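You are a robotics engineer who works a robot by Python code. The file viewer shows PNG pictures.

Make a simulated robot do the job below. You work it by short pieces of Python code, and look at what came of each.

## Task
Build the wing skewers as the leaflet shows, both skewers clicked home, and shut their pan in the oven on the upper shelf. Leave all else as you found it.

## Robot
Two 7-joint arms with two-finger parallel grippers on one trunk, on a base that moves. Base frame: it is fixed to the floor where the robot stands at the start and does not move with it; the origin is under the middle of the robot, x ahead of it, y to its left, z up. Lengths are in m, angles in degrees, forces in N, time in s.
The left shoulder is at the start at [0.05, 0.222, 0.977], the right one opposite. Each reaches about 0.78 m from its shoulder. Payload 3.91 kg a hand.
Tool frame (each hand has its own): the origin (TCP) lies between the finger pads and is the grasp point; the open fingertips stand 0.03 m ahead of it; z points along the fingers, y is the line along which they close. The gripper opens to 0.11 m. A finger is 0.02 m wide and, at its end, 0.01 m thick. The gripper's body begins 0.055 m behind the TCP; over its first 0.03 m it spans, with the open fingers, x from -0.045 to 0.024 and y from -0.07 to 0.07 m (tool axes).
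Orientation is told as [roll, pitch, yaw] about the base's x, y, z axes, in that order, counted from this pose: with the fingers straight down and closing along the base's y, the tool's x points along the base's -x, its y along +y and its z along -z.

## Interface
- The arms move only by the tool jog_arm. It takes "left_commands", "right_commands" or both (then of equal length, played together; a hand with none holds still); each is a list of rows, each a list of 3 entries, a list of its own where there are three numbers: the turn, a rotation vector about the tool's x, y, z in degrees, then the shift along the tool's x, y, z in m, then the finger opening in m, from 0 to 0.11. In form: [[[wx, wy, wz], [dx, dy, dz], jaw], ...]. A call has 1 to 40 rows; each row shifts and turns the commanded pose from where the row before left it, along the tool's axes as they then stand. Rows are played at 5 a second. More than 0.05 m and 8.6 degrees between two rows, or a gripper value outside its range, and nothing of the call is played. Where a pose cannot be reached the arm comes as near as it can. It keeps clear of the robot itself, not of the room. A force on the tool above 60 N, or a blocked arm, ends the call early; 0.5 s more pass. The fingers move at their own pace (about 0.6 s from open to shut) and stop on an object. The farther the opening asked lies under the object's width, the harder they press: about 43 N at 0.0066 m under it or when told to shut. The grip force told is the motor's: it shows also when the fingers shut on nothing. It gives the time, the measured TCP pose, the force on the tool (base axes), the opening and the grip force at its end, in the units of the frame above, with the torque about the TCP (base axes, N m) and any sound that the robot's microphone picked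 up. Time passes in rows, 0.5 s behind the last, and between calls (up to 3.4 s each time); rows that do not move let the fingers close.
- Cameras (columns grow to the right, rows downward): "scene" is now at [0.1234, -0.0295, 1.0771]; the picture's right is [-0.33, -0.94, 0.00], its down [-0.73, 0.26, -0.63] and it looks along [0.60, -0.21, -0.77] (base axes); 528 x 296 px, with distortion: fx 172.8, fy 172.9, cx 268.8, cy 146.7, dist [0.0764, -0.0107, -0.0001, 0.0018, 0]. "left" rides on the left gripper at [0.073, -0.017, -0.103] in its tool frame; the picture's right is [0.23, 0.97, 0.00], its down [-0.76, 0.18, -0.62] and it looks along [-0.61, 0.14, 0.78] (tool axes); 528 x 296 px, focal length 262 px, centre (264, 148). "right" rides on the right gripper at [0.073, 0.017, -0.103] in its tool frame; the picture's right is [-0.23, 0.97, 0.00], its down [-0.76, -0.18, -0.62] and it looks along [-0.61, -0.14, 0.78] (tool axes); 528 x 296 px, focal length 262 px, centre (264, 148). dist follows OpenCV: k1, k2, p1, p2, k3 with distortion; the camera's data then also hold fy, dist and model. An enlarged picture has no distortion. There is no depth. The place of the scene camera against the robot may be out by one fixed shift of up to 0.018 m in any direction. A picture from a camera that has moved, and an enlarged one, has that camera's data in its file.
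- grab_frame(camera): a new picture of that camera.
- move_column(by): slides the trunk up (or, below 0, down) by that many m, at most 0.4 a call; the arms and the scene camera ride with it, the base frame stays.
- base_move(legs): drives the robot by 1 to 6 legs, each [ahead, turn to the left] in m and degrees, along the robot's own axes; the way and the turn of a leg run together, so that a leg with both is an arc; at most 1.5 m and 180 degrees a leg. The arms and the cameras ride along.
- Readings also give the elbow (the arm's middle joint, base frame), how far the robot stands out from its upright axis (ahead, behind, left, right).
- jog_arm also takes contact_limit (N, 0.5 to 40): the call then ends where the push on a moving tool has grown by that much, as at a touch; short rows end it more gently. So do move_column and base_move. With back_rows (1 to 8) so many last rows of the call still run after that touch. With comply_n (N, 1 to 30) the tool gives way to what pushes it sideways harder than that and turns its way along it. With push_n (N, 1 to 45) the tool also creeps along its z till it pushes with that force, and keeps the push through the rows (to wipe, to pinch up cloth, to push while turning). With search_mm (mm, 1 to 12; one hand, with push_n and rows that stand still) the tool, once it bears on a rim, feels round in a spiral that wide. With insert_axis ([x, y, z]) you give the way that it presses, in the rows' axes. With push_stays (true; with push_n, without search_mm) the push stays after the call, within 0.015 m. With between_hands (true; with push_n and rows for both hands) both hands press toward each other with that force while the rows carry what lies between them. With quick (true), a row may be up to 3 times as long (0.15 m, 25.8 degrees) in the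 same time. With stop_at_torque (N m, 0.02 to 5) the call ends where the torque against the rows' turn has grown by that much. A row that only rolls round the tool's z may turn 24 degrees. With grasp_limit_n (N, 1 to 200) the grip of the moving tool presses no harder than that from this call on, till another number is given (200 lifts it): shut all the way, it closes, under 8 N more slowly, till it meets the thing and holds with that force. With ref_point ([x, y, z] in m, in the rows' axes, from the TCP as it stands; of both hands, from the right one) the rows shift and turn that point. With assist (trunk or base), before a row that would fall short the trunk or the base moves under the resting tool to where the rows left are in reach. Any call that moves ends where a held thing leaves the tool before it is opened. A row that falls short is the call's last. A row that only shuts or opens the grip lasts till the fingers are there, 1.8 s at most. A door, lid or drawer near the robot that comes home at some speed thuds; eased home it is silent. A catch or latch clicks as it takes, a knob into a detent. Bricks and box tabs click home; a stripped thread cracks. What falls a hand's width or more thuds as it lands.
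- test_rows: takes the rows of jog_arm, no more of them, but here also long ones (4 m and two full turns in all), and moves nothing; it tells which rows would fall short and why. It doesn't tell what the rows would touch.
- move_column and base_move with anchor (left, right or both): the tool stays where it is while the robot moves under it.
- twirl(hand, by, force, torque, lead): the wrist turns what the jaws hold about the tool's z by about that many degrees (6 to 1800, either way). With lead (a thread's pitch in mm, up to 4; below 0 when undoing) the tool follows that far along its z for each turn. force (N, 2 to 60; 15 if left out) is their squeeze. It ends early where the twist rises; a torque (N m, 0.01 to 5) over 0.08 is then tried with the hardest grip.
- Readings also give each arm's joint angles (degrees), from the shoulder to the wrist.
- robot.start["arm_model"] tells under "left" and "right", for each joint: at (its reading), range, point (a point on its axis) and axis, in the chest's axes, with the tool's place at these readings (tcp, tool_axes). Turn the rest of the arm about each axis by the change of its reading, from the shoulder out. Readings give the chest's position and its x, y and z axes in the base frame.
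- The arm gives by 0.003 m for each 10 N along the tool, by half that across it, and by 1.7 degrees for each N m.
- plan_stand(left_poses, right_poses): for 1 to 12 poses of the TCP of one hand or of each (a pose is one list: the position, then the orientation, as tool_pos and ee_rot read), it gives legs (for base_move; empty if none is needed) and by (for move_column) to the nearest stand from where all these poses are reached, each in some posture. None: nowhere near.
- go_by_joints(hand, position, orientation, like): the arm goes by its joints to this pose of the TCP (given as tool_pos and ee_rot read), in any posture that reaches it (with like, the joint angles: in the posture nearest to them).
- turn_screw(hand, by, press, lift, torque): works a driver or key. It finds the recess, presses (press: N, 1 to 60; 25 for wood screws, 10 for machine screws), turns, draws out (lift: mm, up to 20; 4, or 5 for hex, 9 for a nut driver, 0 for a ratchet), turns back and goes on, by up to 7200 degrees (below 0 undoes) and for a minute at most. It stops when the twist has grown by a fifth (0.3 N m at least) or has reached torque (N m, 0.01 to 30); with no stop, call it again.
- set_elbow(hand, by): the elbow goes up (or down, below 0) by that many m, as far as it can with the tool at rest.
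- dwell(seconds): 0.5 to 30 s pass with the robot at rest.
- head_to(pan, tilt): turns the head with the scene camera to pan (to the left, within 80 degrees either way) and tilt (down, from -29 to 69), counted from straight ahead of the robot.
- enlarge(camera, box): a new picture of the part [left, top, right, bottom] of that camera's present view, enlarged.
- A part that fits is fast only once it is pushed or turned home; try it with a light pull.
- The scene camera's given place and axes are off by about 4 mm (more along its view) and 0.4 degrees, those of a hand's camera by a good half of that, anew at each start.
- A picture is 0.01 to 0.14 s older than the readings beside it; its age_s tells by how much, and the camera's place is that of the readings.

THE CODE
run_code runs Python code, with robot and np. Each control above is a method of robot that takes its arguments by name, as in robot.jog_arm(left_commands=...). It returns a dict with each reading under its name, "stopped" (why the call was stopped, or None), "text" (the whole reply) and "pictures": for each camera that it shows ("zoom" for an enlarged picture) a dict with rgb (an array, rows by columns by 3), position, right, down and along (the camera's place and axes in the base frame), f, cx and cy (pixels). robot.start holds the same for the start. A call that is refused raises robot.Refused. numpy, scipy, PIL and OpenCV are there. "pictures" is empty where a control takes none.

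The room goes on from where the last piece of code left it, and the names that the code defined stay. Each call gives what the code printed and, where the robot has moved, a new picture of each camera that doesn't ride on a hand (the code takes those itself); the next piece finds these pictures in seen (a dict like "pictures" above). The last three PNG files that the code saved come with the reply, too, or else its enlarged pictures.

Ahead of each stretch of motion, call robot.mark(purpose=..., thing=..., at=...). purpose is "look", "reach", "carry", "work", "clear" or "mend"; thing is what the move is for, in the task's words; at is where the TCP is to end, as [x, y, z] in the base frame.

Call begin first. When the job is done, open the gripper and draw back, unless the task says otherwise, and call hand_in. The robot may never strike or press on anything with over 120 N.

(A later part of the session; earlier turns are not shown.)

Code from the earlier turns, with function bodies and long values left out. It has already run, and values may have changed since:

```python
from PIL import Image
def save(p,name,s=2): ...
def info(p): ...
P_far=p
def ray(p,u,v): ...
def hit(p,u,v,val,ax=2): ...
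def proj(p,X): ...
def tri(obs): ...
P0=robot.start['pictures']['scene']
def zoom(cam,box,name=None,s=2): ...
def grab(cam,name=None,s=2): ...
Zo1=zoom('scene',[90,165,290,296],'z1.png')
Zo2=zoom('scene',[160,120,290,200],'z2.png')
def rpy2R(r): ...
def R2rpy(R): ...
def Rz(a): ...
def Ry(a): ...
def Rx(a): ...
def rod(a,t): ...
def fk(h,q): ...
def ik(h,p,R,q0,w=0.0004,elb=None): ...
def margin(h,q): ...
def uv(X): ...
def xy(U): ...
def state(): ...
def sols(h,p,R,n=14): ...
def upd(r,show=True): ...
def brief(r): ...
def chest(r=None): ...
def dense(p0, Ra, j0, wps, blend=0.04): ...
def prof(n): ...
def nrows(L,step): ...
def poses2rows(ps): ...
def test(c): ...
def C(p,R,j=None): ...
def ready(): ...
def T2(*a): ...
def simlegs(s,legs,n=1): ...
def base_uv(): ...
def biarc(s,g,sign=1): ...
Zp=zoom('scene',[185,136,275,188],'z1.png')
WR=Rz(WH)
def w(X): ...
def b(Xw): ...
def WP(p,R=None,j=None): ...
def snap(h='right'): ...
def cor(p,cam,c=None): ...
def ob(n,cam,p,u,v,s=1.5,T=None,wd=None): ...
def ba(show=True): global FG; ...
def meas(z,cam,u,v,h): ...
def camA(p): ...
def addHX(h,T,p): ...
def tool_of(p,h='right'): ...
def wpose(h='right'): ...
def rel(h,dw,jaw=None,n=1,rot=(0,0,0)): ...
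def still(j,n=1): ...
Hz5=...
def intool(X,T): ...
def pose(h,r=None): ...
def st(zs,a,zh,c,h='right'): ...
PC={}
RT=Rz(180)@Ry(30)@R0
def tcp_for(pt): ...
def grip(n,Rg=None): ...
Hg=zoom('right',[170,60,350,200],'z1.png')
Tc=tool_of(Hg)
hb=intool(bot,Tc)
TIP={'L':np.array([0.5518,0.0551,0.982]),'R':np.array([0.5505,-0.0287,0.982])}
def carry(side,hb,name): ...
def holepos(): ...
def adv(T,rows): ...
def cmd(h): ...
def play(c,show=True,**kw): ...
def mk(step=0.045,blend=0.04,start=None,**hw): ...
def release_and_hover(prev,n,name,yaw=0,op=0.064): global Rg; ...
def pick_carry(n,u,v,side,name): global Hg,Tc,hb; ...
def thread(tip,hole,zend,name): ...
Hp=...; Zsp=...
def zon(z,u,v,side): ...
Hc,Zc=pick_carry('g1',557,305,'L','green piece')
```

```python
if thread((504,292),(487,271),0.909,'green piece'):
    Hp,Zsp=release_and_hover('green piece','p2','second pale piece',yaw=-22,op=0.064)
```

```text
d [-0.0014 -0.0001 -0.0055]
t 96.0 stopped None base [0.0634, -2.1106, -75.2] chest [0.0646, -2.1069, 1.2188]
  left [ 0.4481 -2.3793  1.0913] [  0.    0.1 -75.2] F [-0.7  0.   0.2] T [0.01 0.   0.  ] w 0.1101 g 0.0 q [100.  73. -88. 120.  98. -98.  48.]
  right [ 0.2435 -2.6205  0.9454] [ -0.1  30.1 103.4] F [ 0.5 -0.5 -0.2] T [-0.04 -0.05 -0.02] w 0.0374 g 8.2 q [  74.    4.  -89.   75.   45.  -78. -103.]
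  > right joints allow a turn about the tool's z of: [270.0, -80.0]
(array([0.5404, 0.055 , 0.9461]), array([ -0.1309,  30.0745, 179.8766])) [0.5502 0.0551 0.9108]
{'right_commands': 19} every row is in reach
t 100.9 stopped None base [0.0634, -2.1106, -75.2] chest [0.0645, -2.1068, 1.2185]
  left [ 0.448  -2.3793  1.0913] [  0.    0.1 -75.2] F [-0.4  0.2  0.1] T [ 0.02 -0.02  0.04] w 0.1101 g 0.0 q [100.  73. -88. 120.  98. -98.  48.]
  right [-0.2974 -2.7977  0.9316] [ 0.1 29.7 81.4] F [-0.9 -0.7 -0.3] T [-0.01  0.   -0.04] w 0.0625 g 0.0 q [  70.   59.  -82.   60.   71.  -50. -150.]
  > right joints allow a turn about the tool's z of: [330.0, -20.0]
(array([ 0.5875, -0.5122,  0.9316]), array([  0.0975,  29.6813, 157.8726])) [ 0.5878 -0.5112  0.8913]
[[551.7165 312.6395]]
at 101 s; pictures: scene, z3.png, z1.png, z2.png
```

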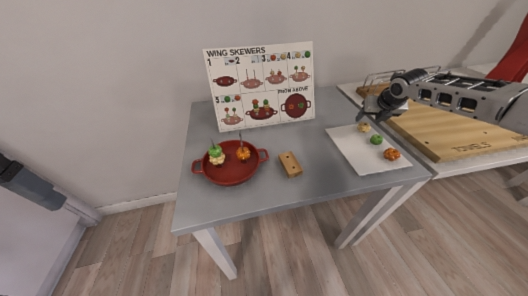

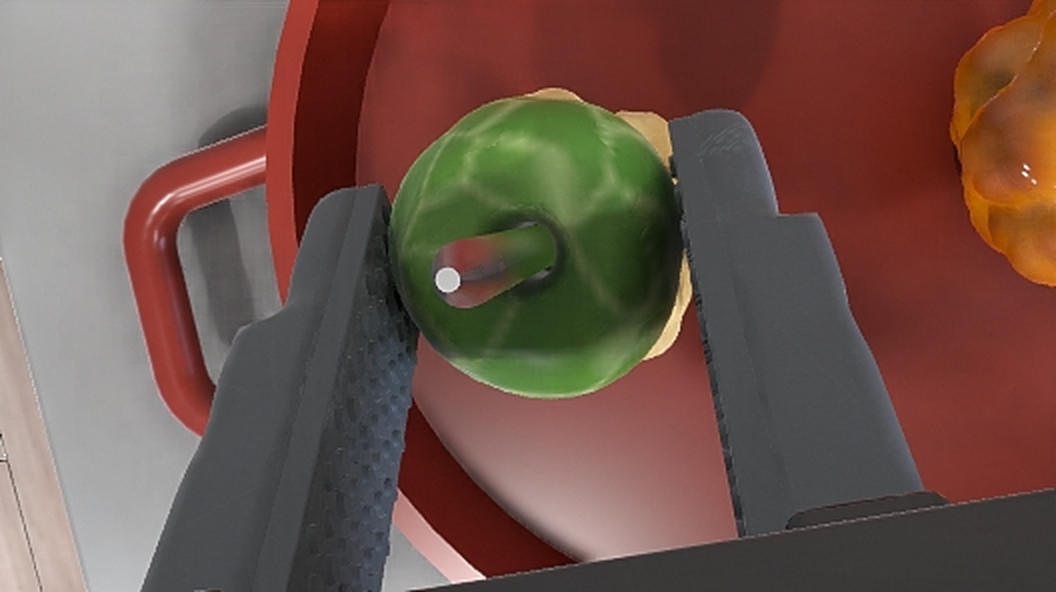

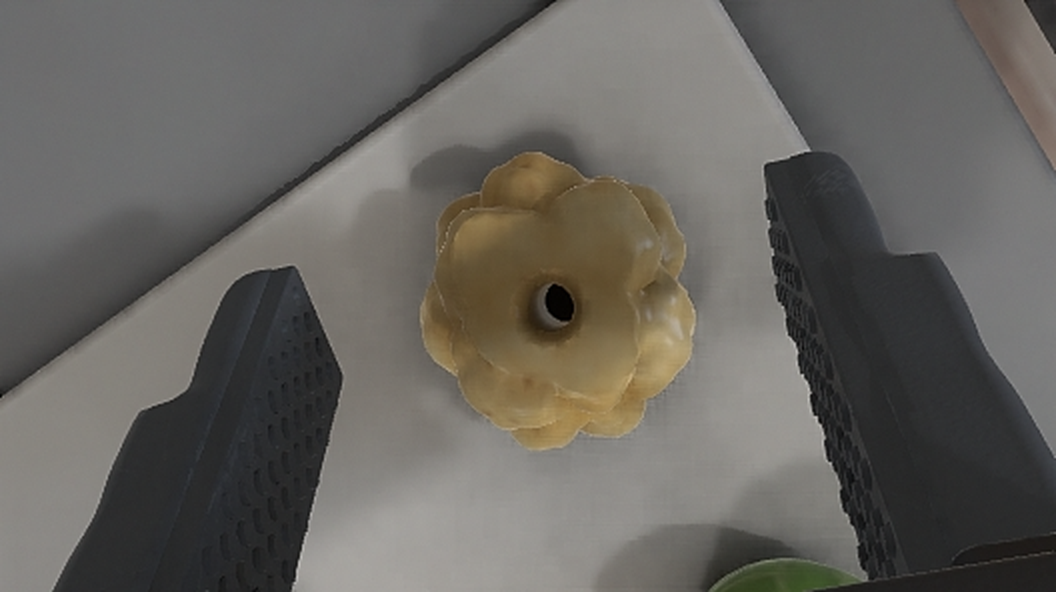

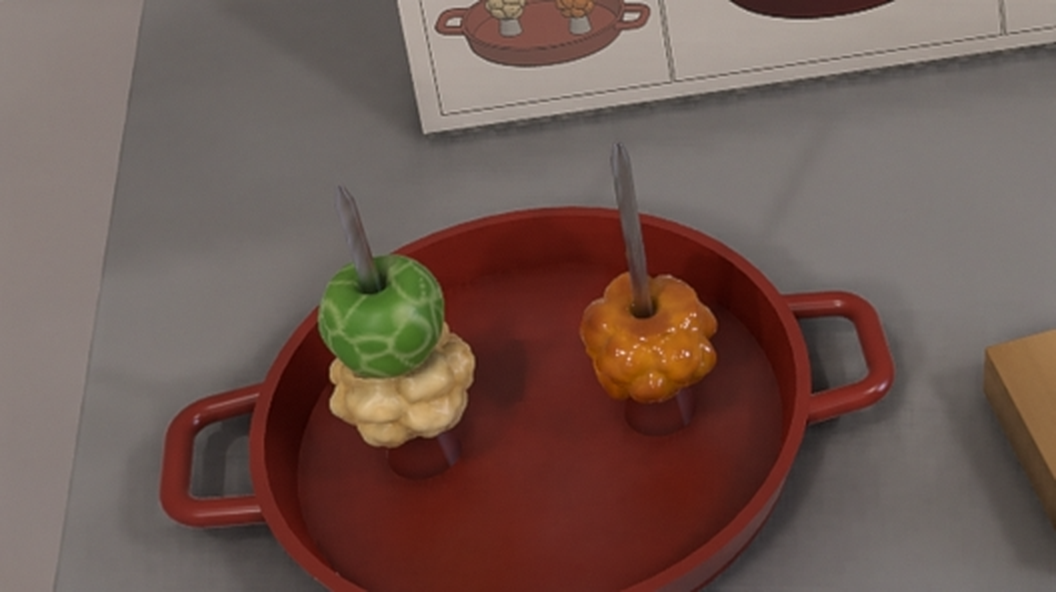

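```python
print(zon(Zsp,372,281,'L'))
Hc,Zc=pick_carry('p2',549,309,'R','second pale piece')
```

```text
[0.5519 0.0548 0.9398]
[ 0.5978 -0.5149  0.889 ]
(array([ 0.5879, -0.5111,  0.8907]), array([  0.0382,  29.8208, 157.9302])) [ 0.5885 -0.5112  0.8913]
t 103.4 stopped None base [0.0634, -2.1106, -75.2] chest [0.0645, -2.1068, 1.2185]
  left [ 0.448  -2.3793  1.0913] [  0.    0.1 -75.2] F [-0.7 -0.2  0.1] T [ 0.01  0.   -0.01] w 0.1101 g 0.0 q [100.  73. -88. 120.  98. -98.  48.]
  right [-0.2968 -2.7993  0.8903] [ 0.  29.9 81.4] F [ 0.6 -0.9  0. ] T [-0.02  0.03  0.02] w 0.0436 g 9.9 q [  65.   56.  -82.   54.   71.  -45. -151.]
  > left_mean force: [0.06, 0.17, -0.12]
  > right_mean force: [-0.19, -0.02, -0.02]
  > right joints allow a turn about the tool's z of: [330.0, -20.0]
hb [-0.0079  0.      0.0353]
{'right_commands': 17} every row is in reach
t 107.2 stopped None base [0.0634, -2.1106, -75.2] chest [0.0645, -2.1069, 1.2181]
  left [ 0.4479 -2.3793  1.0913] [  0.    0.1 -75.2] F [-0.8 -0.9 -0.1] T [-0.01 -0.01  0.01] w 0.1101 g 0.0 q [100.  73. -88. 120.  98. -98.  48.]
  right [ 0.1619 -2.6389  1.02  ] [ -0.2  30.1 103.3] F [-0.4 -0.4 -0.5] T [-0.01  0.01  0.05] w 0.0436 g 9.7 q [  82.   20.  -86.   92.   54.  -83. -106.]
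  > right joints allow a turn about the tool's z of: [330.0, -70.0]
(array([ 0.5393, -0.0276,  1.0209]), array([ -0.2343,  30.0033, 179.7082])) [ 0.5397 -0.0287  1.0215] [ 0.5501 -0.0275  0.9864]
pred tip [[526.9761 236.4987]]
at 107 s; pictures: scene, z3.png, z1.png, z2.png
```

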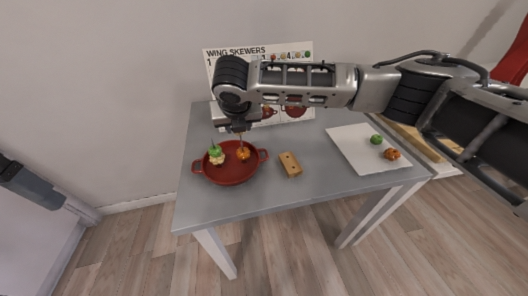

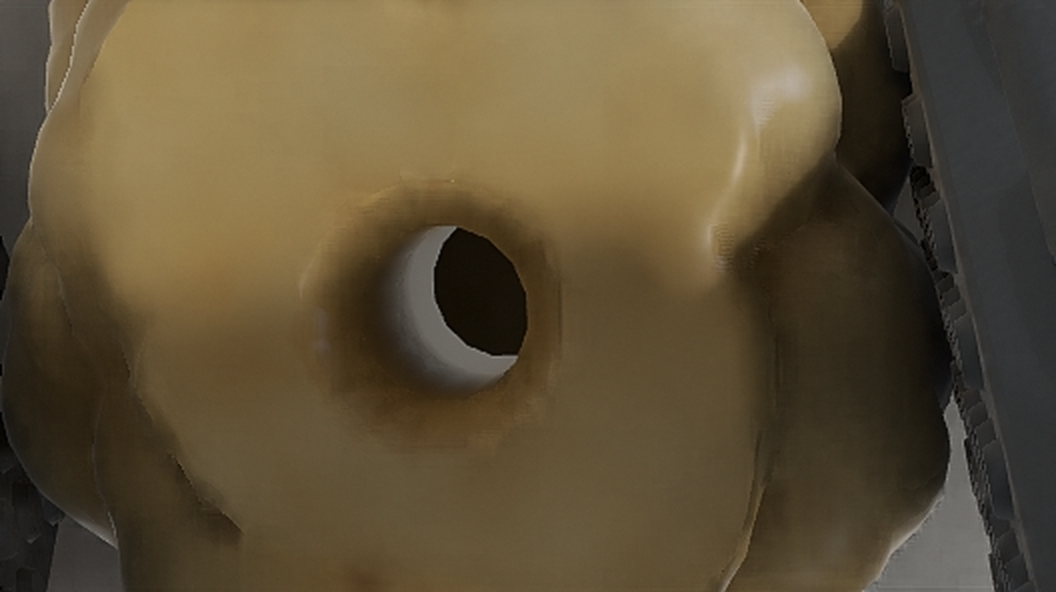

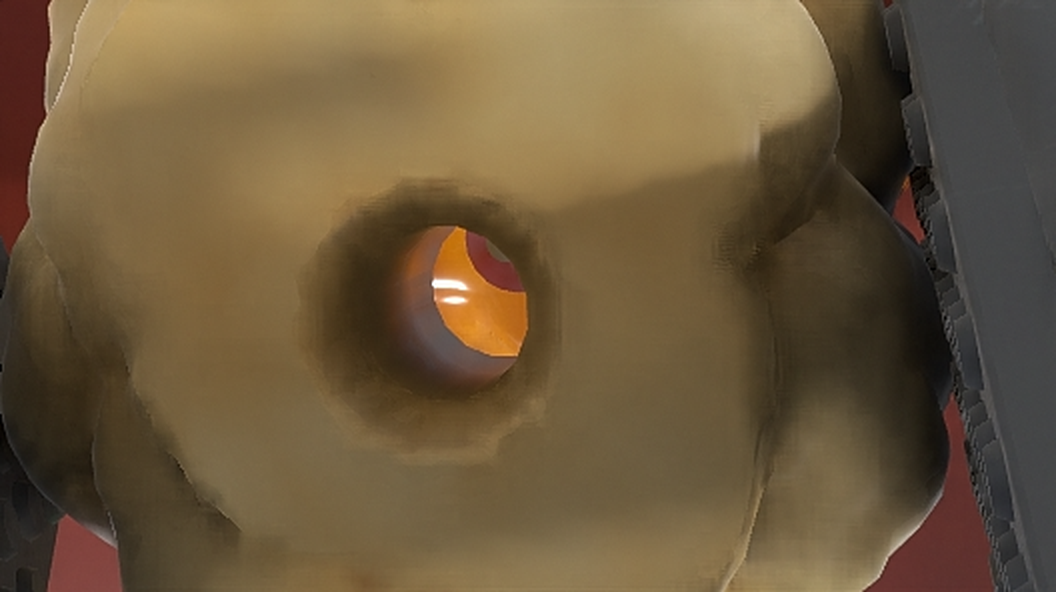

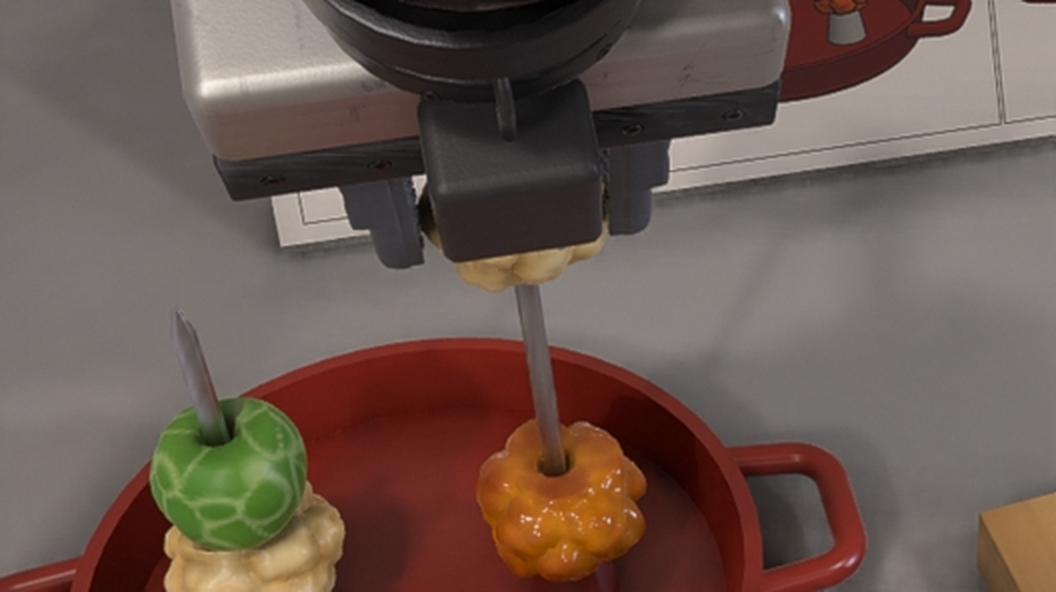

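```python
if thread((506,243),(508,282),0.909,'second pale piece'):
    Hp,Zsp=release_and_hover('second pale piece','o2','second orange piece',yaw=-18,op=0.064)
```

```text
d [ 0.002   0.0002 -0.0044]
t 110.8 stopped None base [0.0634, -2.1106, -75.2] chest [0.0645, -2.1069, 1.2181]
  left [ 0.448  -2.3793  1.0913] [  0.    0.1 -75.2] F [0.  0.8 0.4] T [-0.01  0.02  0.  ] w 0.1101 g 0.0 q [100.  73. -88. 120.  98. -98.  48.]
  right [ 0.1625 -2.6414  0.9453] [ -0.3  30.1 103.3] F [ 0.  -0.1 -0.1] T [0.03 0.03 0.01] w 0.0436 g 9.3 q [  74.   19.  -90.   88.   46.  -76. -104.]
  > right joints allow a turn about the tool's z of: [320.0, -80.0]
(array([ 0.5412, -0.0283,  0.9459]), array([ -0.2772,  29.9947, 179.7403])) [ 0.552  -0.0281  0.9114]
{'right_commands': 17} every row is in reach
t 115.4 stopped None base [0.0634, -2.1106, -75.2] chest [0.0645, -2.1068, 1.2189]
  left [ 0.448  -2.3793  1.0913] [  0.    0.1 -75.2] F [0.  0.2 0.6] T [-0.02  0.05  0.01] w 0.1101 g 0.0 q [100.  73. -88. 120.  98. -98.  48.]
  right [-0.3308 -2.6539  0.9289] [-0.1 29.9 85.9] F [-0.1  1.1 -0.1] T [0.04 0.   0.05] w 0.0647 g 0.1 q [  65.   89.  -89.   99.   64.  -42. -138.]
  > right joints allow a turn about the tool's z of: [300.0, -30.0]
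(array([ 0.4386, -0.5103,  0.9299]), array([ -0.0663,  29.9877, 162.3726])) [ 0.438  -0.5098  0.8913]
[[558.5869 308.8215]]
at 115 s; pictures: scene, z3.png, z1.png, z2.png
```

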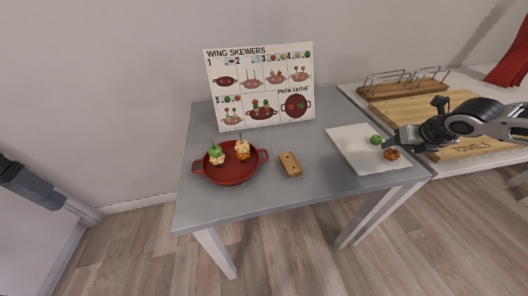

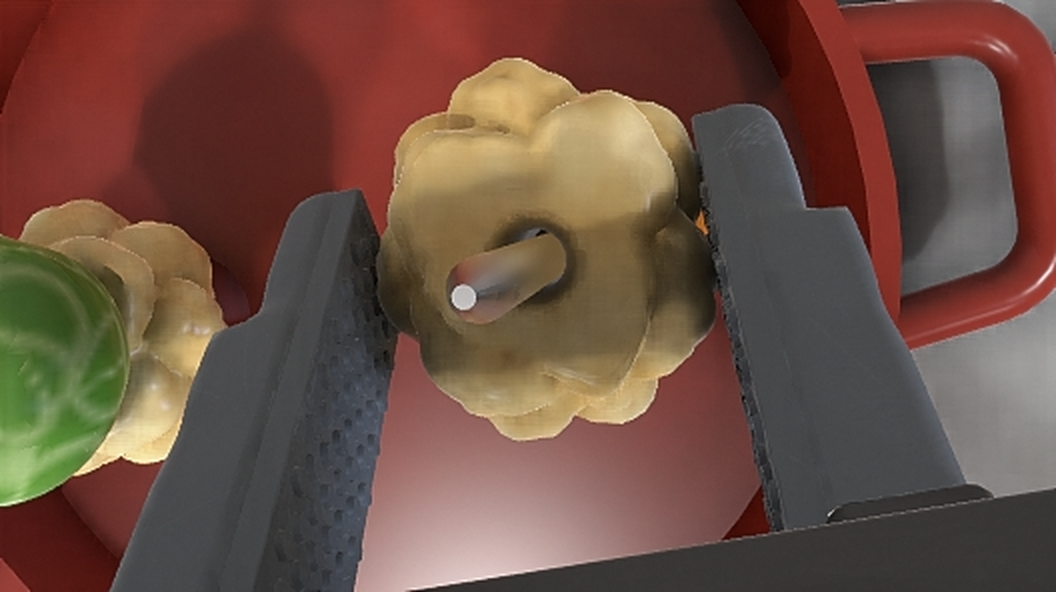

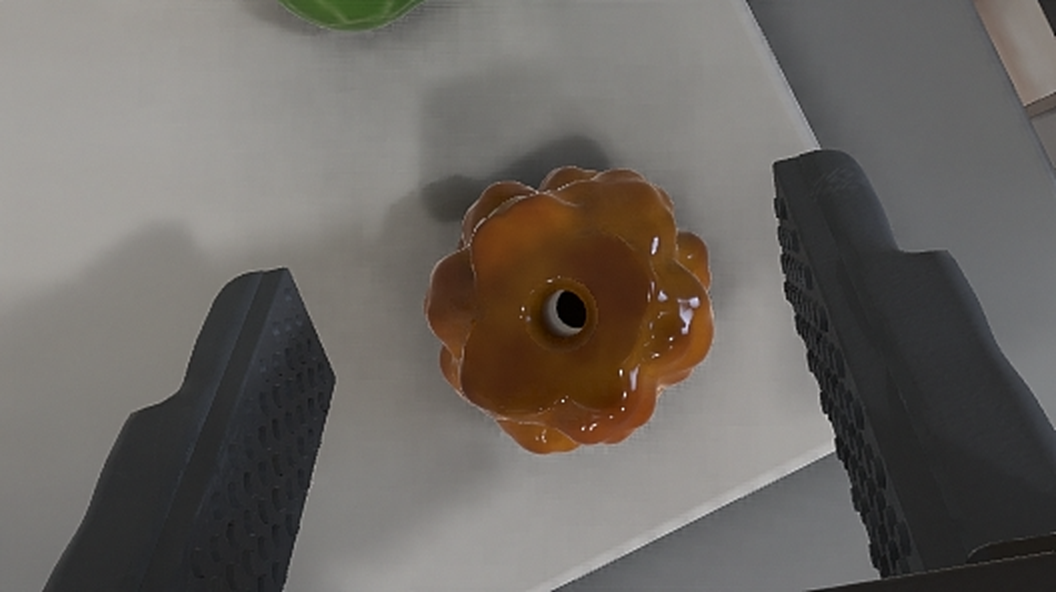

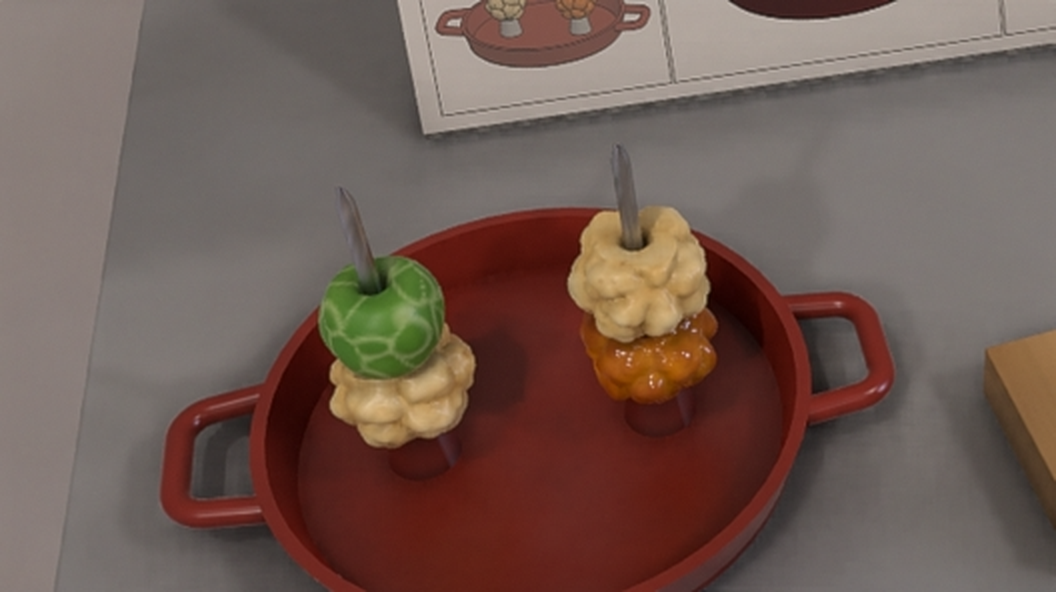

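```python
Hc,Zc=pick_carry('o2',561,313,'L','second orange piece')
```

```text
[ 0.4468 -0.5129  0.889 ]
(array([ 0.4375, -0.5094,  0.8903]), array([ -0.0928,  30.0379, 161.8921])) [ 0.4373 -0.5098  0.8913]
t 117.6 stopped None base [0.0634, -2.1106, -75.2] chest [0.0645, -2.1068, 1.2189]
  left [ 0.448  -2.3793  1.0913] [  0.    0.1 -75.2] F [ 0.2  0.4 -0.4] T [-0.01  0.03  0.  ] w 0.1101 g 0.1 q [100.  73. -88. 120.  98. -98.  48.]
  right [-0.3301 -2.6524  0.8896] [-0.2 30.1 85.3] F [-0.3  0.3 -0.3] T [-0.01  0.01 -0.02] w 0.0457 g 8.0 q [  61.   86.  -91.   95.   60.  -37. -132.]
  > left_mean force: [0.04, -0.11, -0.06]
  > right_mean force: [-0.03, 0.12, -0.16]
  > right joints allow a turn about the tool's z of: [300.0, -40.0]
hb [-0.0085  0.      0.0349]
{'right_commands': 19} every row is in reach
t 122.0 stopped None base [0.0634, -2.1106, -75.2] chest [0.0645, -2.1068, 1.2189]
  left [ 0.4481 -2.3793  1.0913] [  0.    0.1 -75.2] F [ 0.3  0.1 -0.6] T [-0.02  0.03 -0.02] w 0.1101 g 0.0 q [100.  73. -88. 120.  98. -98.  48.]
  right [ 0.2444 -2.6213  1.0207] [  0.1  29.9 103.6] F [0.5 0.8 0.1] T [0.04 0.01 0.  ] w 0.0455 g 7.9 q [  83.    4.  -86.   77.   53.  -83. -104.]
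  > right joints allow a turn about the tool's z of: [290.0, -70.0]
(array([0.5416, 0.0559, 1.0215]), array([   0.1246,   29.9301, -179.9134])) [0.5417 0.0551 1.0214] [0.5516 0.0559 0.987 ]
pred tip [[510.6865 263.4176]]
at 122 s; pictures: scene, z3.png, z1.png, z2.png
```

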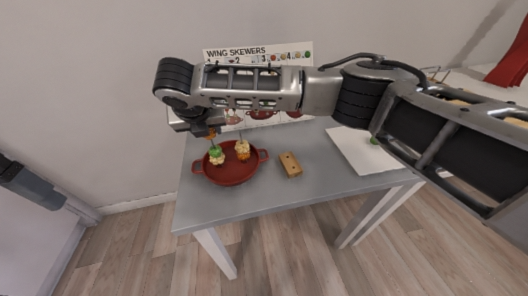

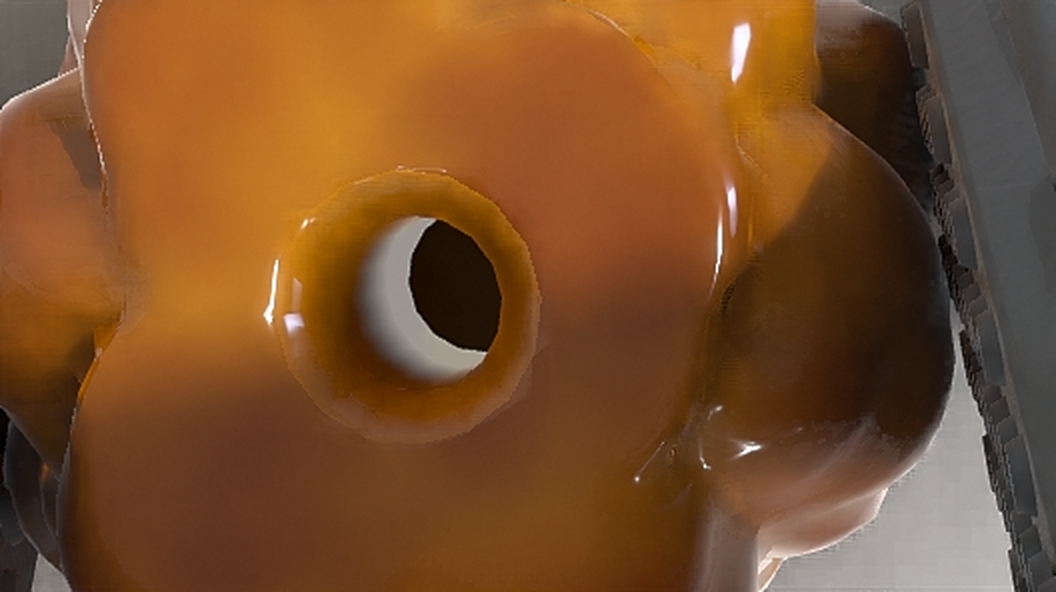

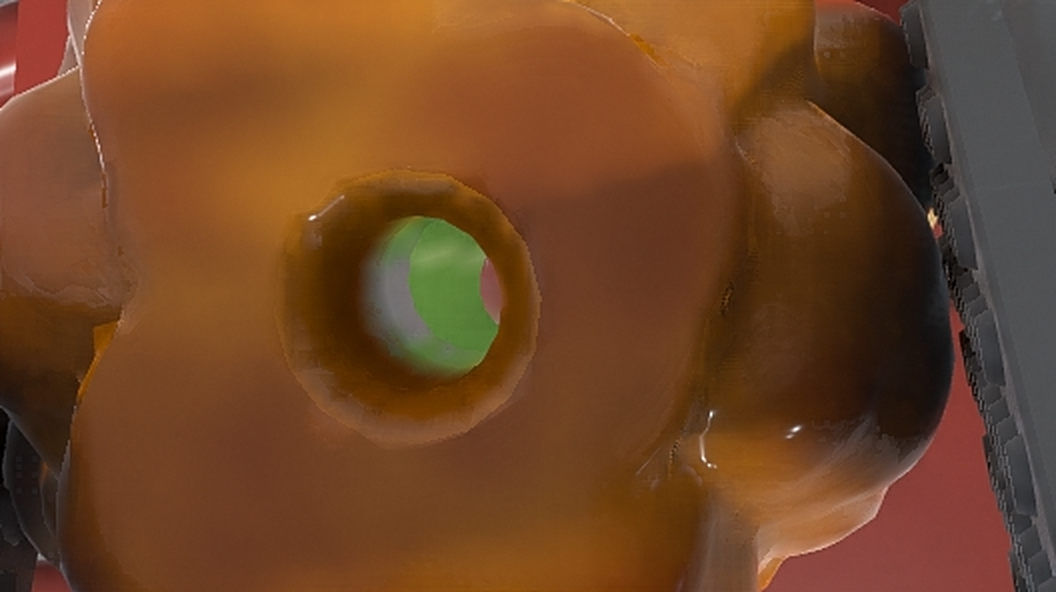

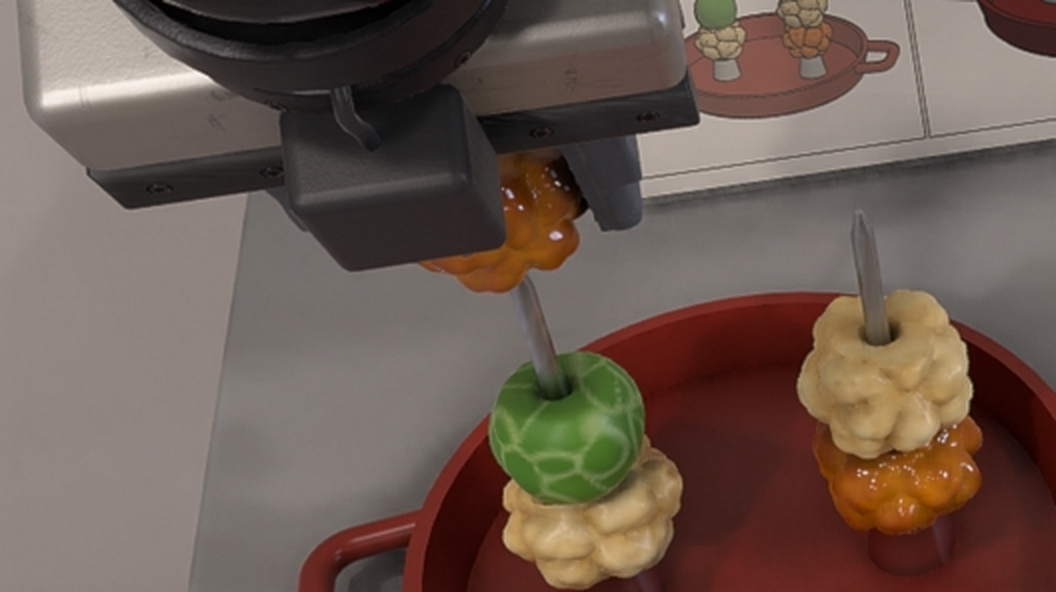

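```python
if thread((520,285),(483,276),0.940,'second orange piece'):
    Hp,Zsp=release_and_hover('second orange piece','g2','second green piece',yaw=-20,op=0.062)
```

```text
d [-0.001  -0.0013 -0.005 ]
t 124.4 stopped None base [0.0634, -2.1106, -75.2] chest [0.0633, -2.1079, 1.2196]
  left [ 0.448  -2.3793  1.0913] [  0.    0.1 -75.2] F [-0.1  0.3 -0.1] T [ 0.01  0.   -0.01] w 0.1101 g 0.1 q [100.  73. -88. 120.  98. -98.  48.]
  right [ 0.2436 -2.6207  0.9748] [  0.1  30.  103.6] F [-0.9 -0.5 -0.1] T [ 0.04 -0.02  0.  ] w 0.0455 g 7.3 q [  79.    4.  -90.   76.   50.  -79. -102.]
  > right joints allow a turn about the tool's z of: [290.0, -80.0]
(array([0.5407, 0.0554, 0.9762]), array([   0.1119,   30.0278, -179.9096])) [0.5508 0.0553 0.9418]
{'right_commands': 19} every row is in reach
t 129.3 stopped None base [0.0634, -2.1106, -75.2] chest [0.0636, -2.108, 1.2198]
  left [ 0.448  -2.3792  1.0913] [  0.    0.1 -75.2] F [-0.6 -0.7 -0.1] T [-0.01  0.    0.01] w 0.1101 g 0.0 q [100.  73. -88. 120.  98. -98.  48.]
  right [-0.3133 -2.7253  0.9306] [-0.2 30.1 83.2] F [-0.2 -0.2  0.2] T [ 0.02 -0.01 -0.02] w 0.0625 g 0.1 q [  71.   75.  -90.   82.   68.  -46. -140.]
  > right joints allow a turn about the tool's z of: [310.0, -30.0]
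(array([ 0.5127, -0.511 ,  0.931 ]), array([ -0.1383,  30.0831, 159.7199])) [ 0.5127 -0.5112  0.8913]
[[556.5842 309.1067]]
at 129 s; pictures: scene, z3.png, z1.png, z2.png
```

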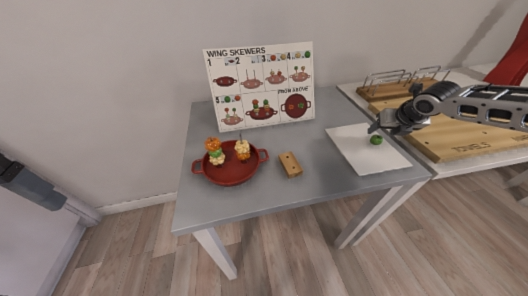

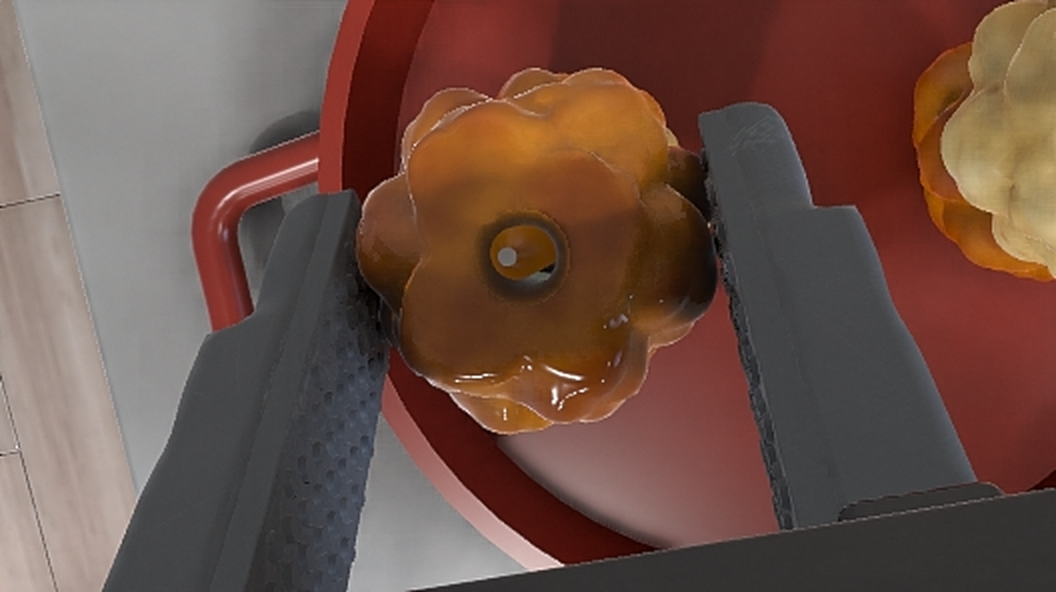

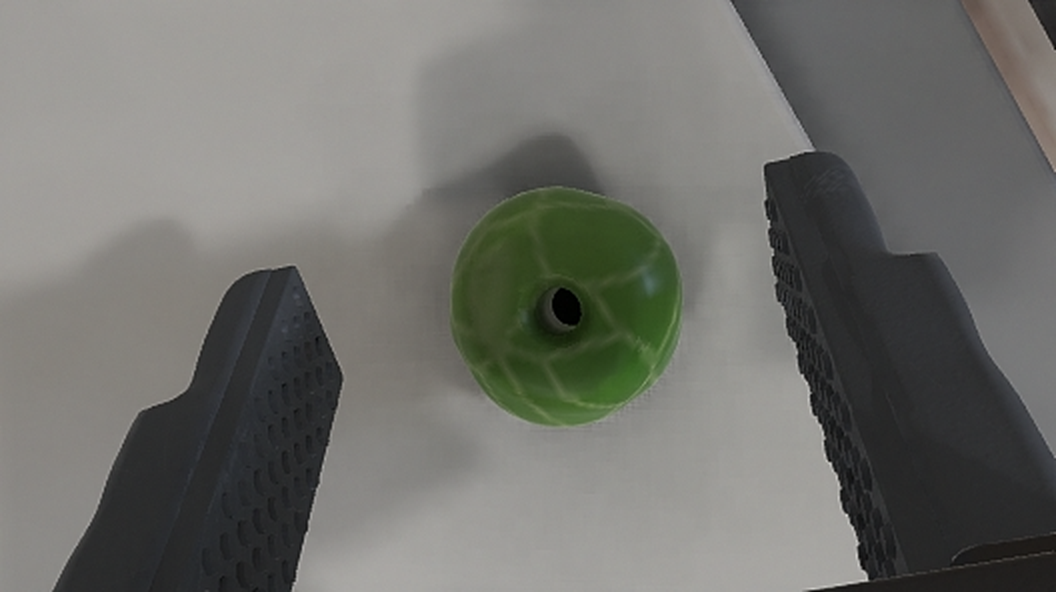

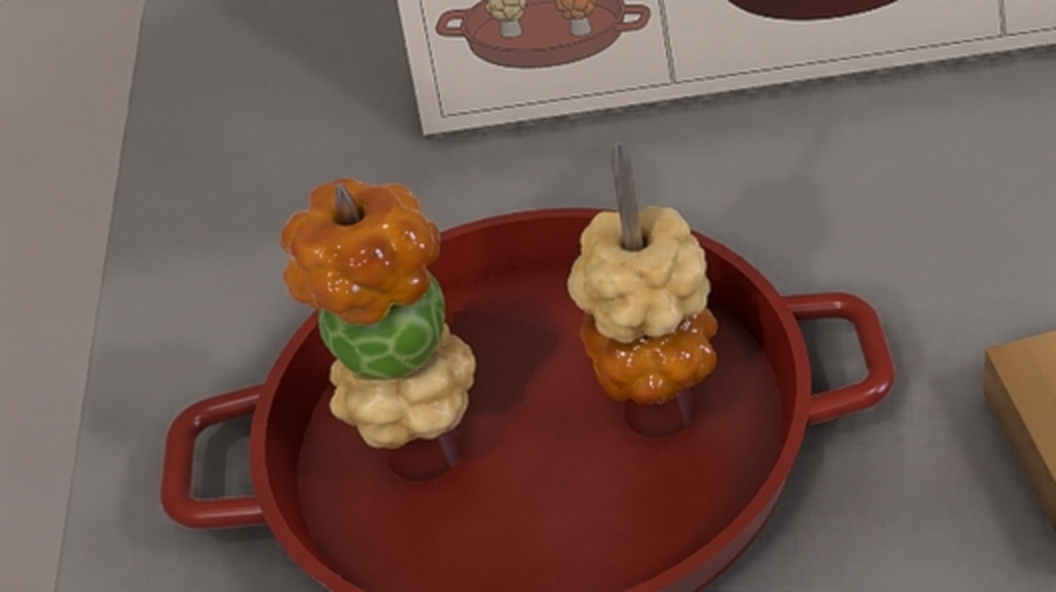

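```python
Hc,Zc=pick_carry('g2',555,311,'R','second green piece')
```

```text
[ 0.5219 -0.5142  0.889 ]
(array([ 0.514 , -0.5115,  0.8914]), array([ -0.0648,  30.0073, 159.7264])) [ 0.5126 -0.5108  0.8913]
t 132.0 stopped None base [0.0634, -2.1106, -75.2] chest [0.0636, -2.1081, 1.2198]
  left [ 0.448  -2.3793  1.0913] [  0.    0.1 -75.2] F [0.1 0.5 0. ] T [-0.01  0.01  0.01] w 0.1101 g 0.0 q [100.  73. -88. 120.  98. -98.  48.]
  right [-0.314  -2.7281  0.891 ] [-0.1 30.1 83.1] F [ 0.7 -0.3 -0.6] T [-0.01  0.   -0.02] w 0.0376 g 7.9 q [  67.   72.  -91.   78.   66.  -41. -138.]
  > left_mean force: [-0.24, 0.03, 0.04]
  > right_mean force: [-0.04, 0.16, 0.0]
  > right joints allow a turn about the tool's z of: [320.0, -30.0]
hb [-0.0105  0.      0.0349]
{'right_commands': 17} every row is in reach
t 135.9 stopped None base [0.0634, -2.1106, -75.2] chest [0.0637, -2.1069, 1.219]
  left [ 0.448  -2.3793  1.0913] [  0.    0.1 -75.2] F [-0.7 -0.3  0.3] T [ 0.02 -0.01  0.03] w 0.1101 g 0.0 q [100.  73. -88. 120.  98. -98.  48.]
  right [ 0.1631 -2.6394  1.023 ] [  0.3  29.9 103.8] F [-0.1 -0.5 -0.2] T [0.02 0.03 0.02] w 0.0375 g 8.2 q [  84.   20.  -88.   92.   55.  -82. -106.]
  > right joints allow a turn about the tool's z of: [330.0, -70.0]
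(array([ 0.5405, -0.0274,  1.0232]), array([   0.2696,   29.939 , -179.6645])) [ 0.5422 -0.0287  1.0225] [ 0.5488 -0.0275  0.9877]
pred tip [[522.7716 269.116 ]]
at 136 s; pictures: scene, z3.png, z1.png, z2.png
```

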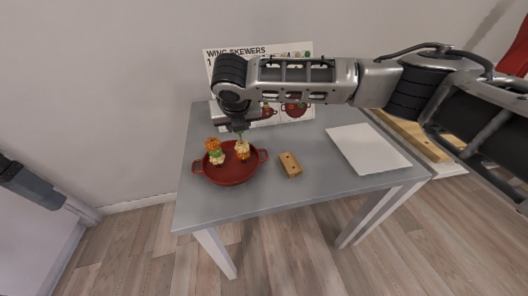

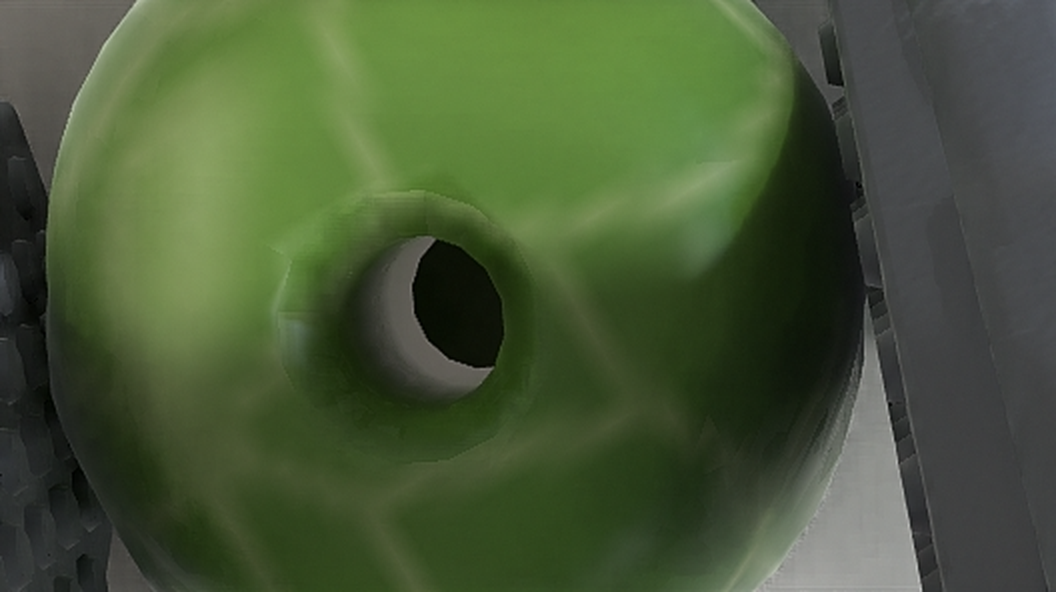

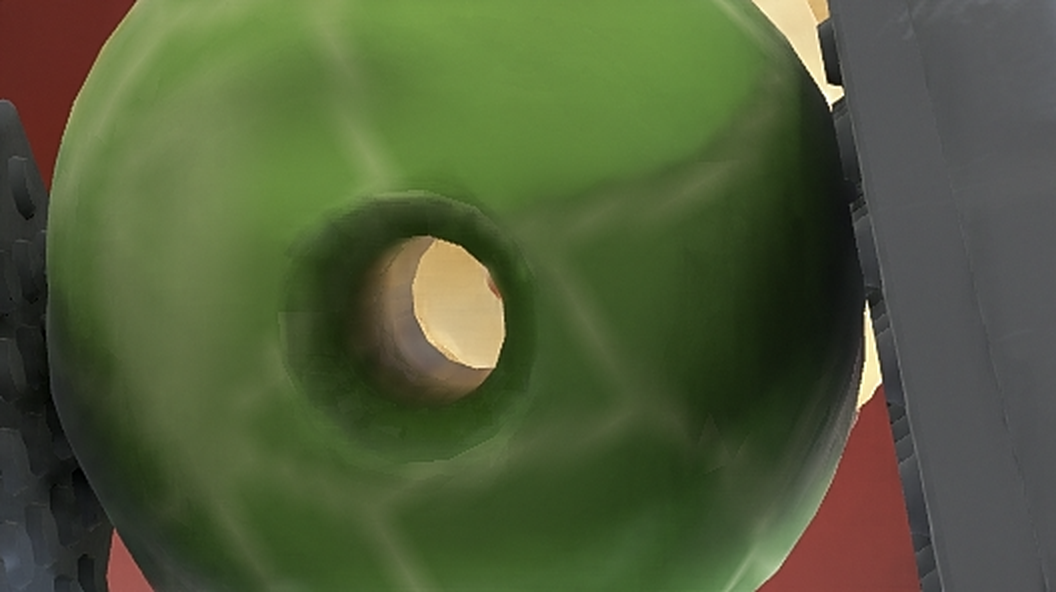

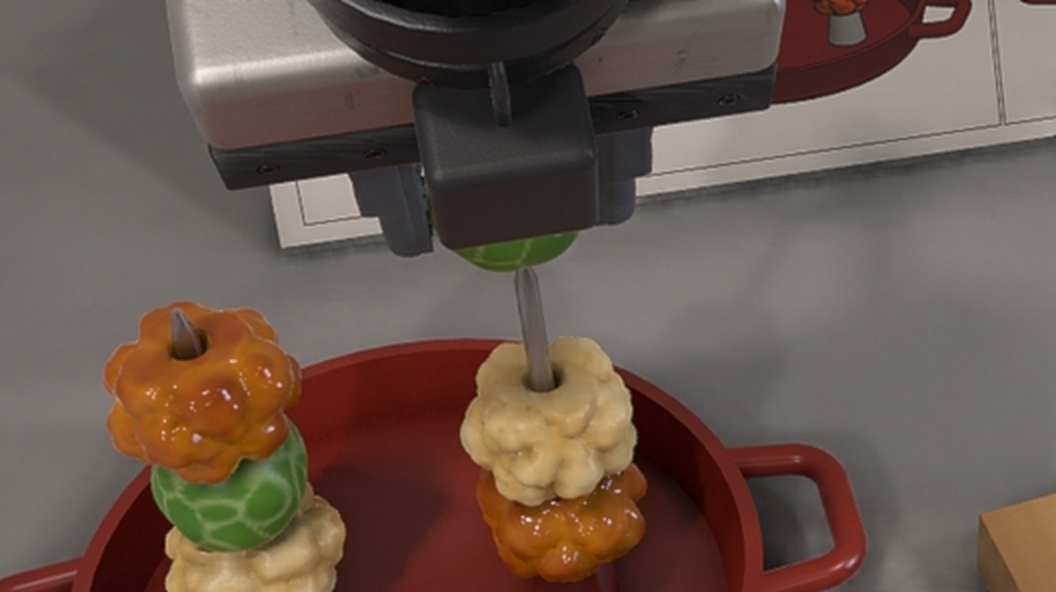

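```python
print(thread((523,266),(487,295),0.940,'second green piece'))
# pan geometry
rim=[(197,330),(230,218),(340,108),(580,42),(760,90),(840,165),(864,262),(820,380),(660,500),(490,542),(300,498),(215,410)]
for zr in (0.875,0.878,0.881):
    X=np.array([meas(Zp,'scene',u,v,zr) for u,v in rim]);A=np.c_[2*X[:,:2],np.ones(len(X))];s_=np.linalg.lstsq(A,(X[:,:2]**2).sum(1),rcond=None)[0];print(zr,s_[:2],np.sqrt(s_[2]+s_[:2]@s_[:2]))
print(st(Zp,(205,399),Hz5,(200,441)),st(Zp,(205,271),Hz5,(75,105)))
for n,u,v in [('Lfar',205,271),('Lfc',122,297),('Lmid',108,350),('Lnc',112,398),('Lnear',205,399),('Rfar',842,162),('Rfc',920,165),('Rmid',941,205),('Rnc',945,255),('Rnear',865,285)]: print(n,meas(Zp,'scene',u,v,0.874))
```

```text
d [ 0.001  -0.0016 -0.0057]
t 138.2 stopped None base [0.0634, -2.1106, -75.2] chest [0.064, -2.1069, 1.219]
  left [ 0.4482 -2.3792  1.0912] [  0.    0.1 -75.2] F [0.3 0.9 0. ] T [-0.03  0.01 -0.01] w 0.1101 g 0.1 q [100.  73. -88. 120.  98. -98.  48.]
  right [ 0.1612 -2.6427  0.9747] [  0.   30.  103.7] F [2.7 1.7 0. ] T [-0.01 -0.09  0.  ] w 0.0375 g 7.0 q [  79.   20.  -90.   90.   50.  -77. -104.]
  > right joints allow a turn about the tool's z of: [330.0, -80.0]
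(array([ 0.5421, -0.0298,  0.9753]), array([  -0.0354,   30.0121, -179.8153])) [ 0.5505 -0.0298  0.9398]
True
0.875 [0.552  0.0134] 0.09644806995482806
0.878 [0.5492 0.0132] 0.09578957006952596
0.881 [0.5464 0.0129] 0.09513107018422216
(array([0.5267, 0.1089, 0.8709]), [0.0011, 0.0011]) (array([0.5782, 0.11  , 0.868 ]), [0.0, 0.0])
Lfar [0.5724 0.1082 0.874 ]
Lfc [0.5678 0.1314 0.874 ]
Lmid [0.5482 0.1341 0.874 ]
Lnc [0.5302 0.1319 0.874 ]
Lnear [0.5237 0.1068 0.874 ]
Rfar [ 0.5719 -0.0827  0.874 ]
Rfc [ 0.5649 -0.1059  0.874 ]
Rmid [ 0.5469 -0.1084  0.874 ]
Rnc [ 0.5269 -0.105   0.874 ]
Rnear [ 0.5211 -0.0796  0.874 ]
at 138 s; pictures: scene, z3.png
```

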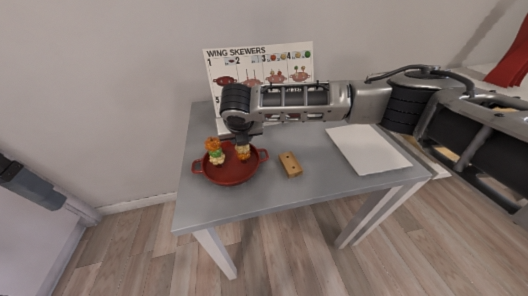

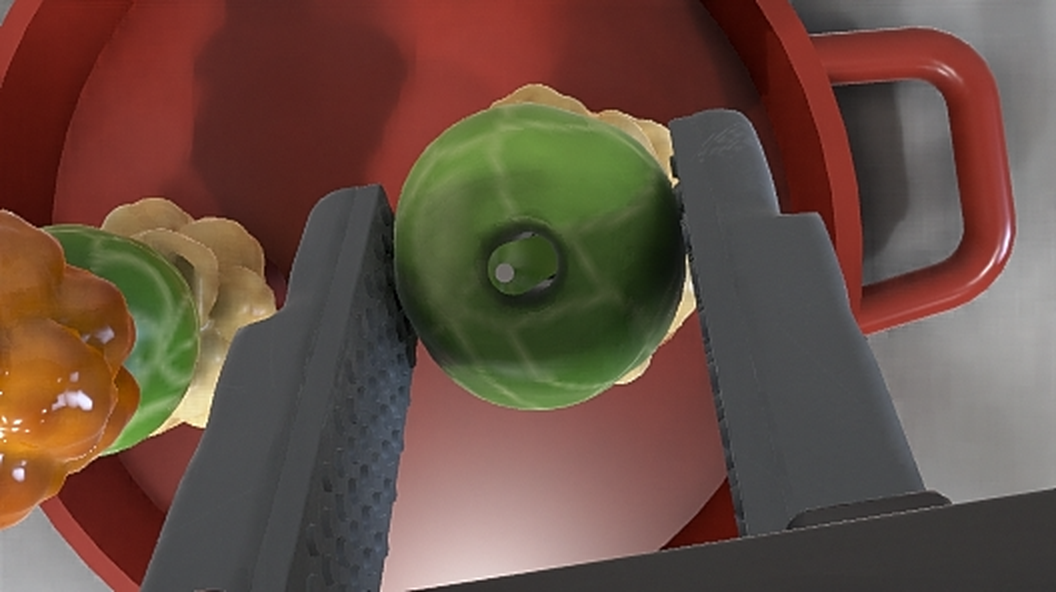

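```python
L0={'position':np.array([0.3231,-0.0912,1.1025]),'right':np.array([-0.2276,0.9738,0.0001]),'down':np.array([0.7618,0.1779,0.6229]),'along':np.array([0.6066,0.1419,-0.7824]),'f':261.9,'cx':264.,'cy':148.}
RR0={'position':np.array([0.1878,-0.3516,0.7136]),'right':np.array([0.2256,0.9742,-0.0001]),'down':np.array([0.7626,-0.1767,0.6223]),'along':np.array([0.6062,-0.1405,-0.7828]),'f':261.9,'cx':264.,'cy':148.}
cP0=cor(P0,'scene');cZo1=cor(Zo1,'scene');cZo2=cor(Zo2,'scene');cPf=cor(P_far,'scene')
def hu(p,u,v,val,ax=0):
    o,d=ray(p,u/2,v/2);o=uv(o);d=uv(d);return o+d*(val-o[ax])/d[ax]
for n,a in [('handleL',[(cP0,519,253),(L0,413,162)]),('doorTL',[(cP0,470,212),(L0,459,255)]),('doorBL',[(cP0,497,352),(L0,490,104)]),('winTL',[(cP0,547,250),(L0,334,196)]),('winBL',[(cP0,545,322),(L0,388,100)]),('footL',[(cP0,499,375),(L0,493,72)])]:
    X,e=T2(*a);print(n,uv(X),e)
print('floor',hu(L0,493,72,0,2),hu(L0,20,70,0,2),hu(cP0,499,375,0,2),hu(cZo1,700,370,0,2),hu(cZo1,590,580,0,2))
for uf in (0.50,0.52):
  print(uf)
  for n,p,u,v in [('doorTR',cZo1,684,13),('doorBR',cZo1,704,322),('doorB',cZo1,565,590),('winBR',cZo1,658,335),('doorTL',L0,459,255),('doorBL',L0,490,104),('winBL',L0,388,100),('winBL',cP0,545,322),('winBL',RR0,726,349),('doorB',RR0,420,378),('doorB',RR0,775,280)]: print('  ',n,hu(p,u,v,uf))
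a=Image.fromarray(Zo1['rgb']).crop((150,70,350,296)).resize((800,904),Image.LANCZOS).point(lambda x:min(255,x*2.5));a.save('z1.png')
a=Image.fromarray(P0['rgb']).crop((225,30,425,200)).resize((1200,1020),Image.LANCZOS).point(lambda x:min(255,x*2));a.save('z2.png')
```

```text
handleL [ 0.4926 -0.2649  0.6607] [0.0039, 0.0039]
doorTL [ 0.5527 -0.2193  0.7233] [0.0074, 0.0074]
doorBL [ 0.5784 -0.2251  0.2469] [0.0024, 0.0024]
winTL [ 0.6097 -0.4066  0.5021] [0.0066, 0.0066]
winBL [ 0.5548 -0.369   0.3038] [0.0076, 0.0076]
footL [ 0.5553 -0.2175  0.1614] [0.0089, 0.0089]
floor [ 0.5957 -0.236   0.    ] [ 0.5861 -1.1829  0.    ] [ 0.6369 -0.2362  0.    ] [ 0.6157 -1.241   0.    ] [ 0.6156 -0.8774  0.    ]
0.5
   doorTR [ 0.5    -1.0305  0.7611]
   doorBR [ 0.5    -1.0294  0.3015]
   doorB [ 0.5    -0.6809  0.2812]
   winBR [ 0.5    -0.9021  0.3915]
   doorTL [ 0.5    -0.2139  0.7956]
   doorBL [ 0.5    -0.21    0.4791]
   winBL [ 0.5    -0.3337  0.4625]
   winBL [ 0.5    -0.3216  0.4059]
   winBL [ 0.5    -0.3734  0.3525]
   doorB [ 0.5    -0.7457  0.2368]
   doorB [ 0.5    -0.303   0.2842]
0.52
   doorTR [ 0.52   -1.0719  0.7436]
   doorBR [ 0.52   -1.0709  0.2626]
   doorB [ 0.52   -0.7062  0.2414]
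   winBR [ 0.52   -0.9376  0.3568]
   doorTL [ 0.52   -0.2188  0.766 ]
   doorBL [ 0.52   -0.2144  0.4189]
   winBL [ 0.52   -0.3501  0.4007]
   winBL [ 0.52   -0.3355  0.3707]
   winBL [ 0.52   -0.3727  0.3344]
   doorB [ 0.52   -0.7637  0.2129]
   doorB [ 0.52   -0.2989  0.2627]
at 138 s; pictures: z1.png, z2.png
```

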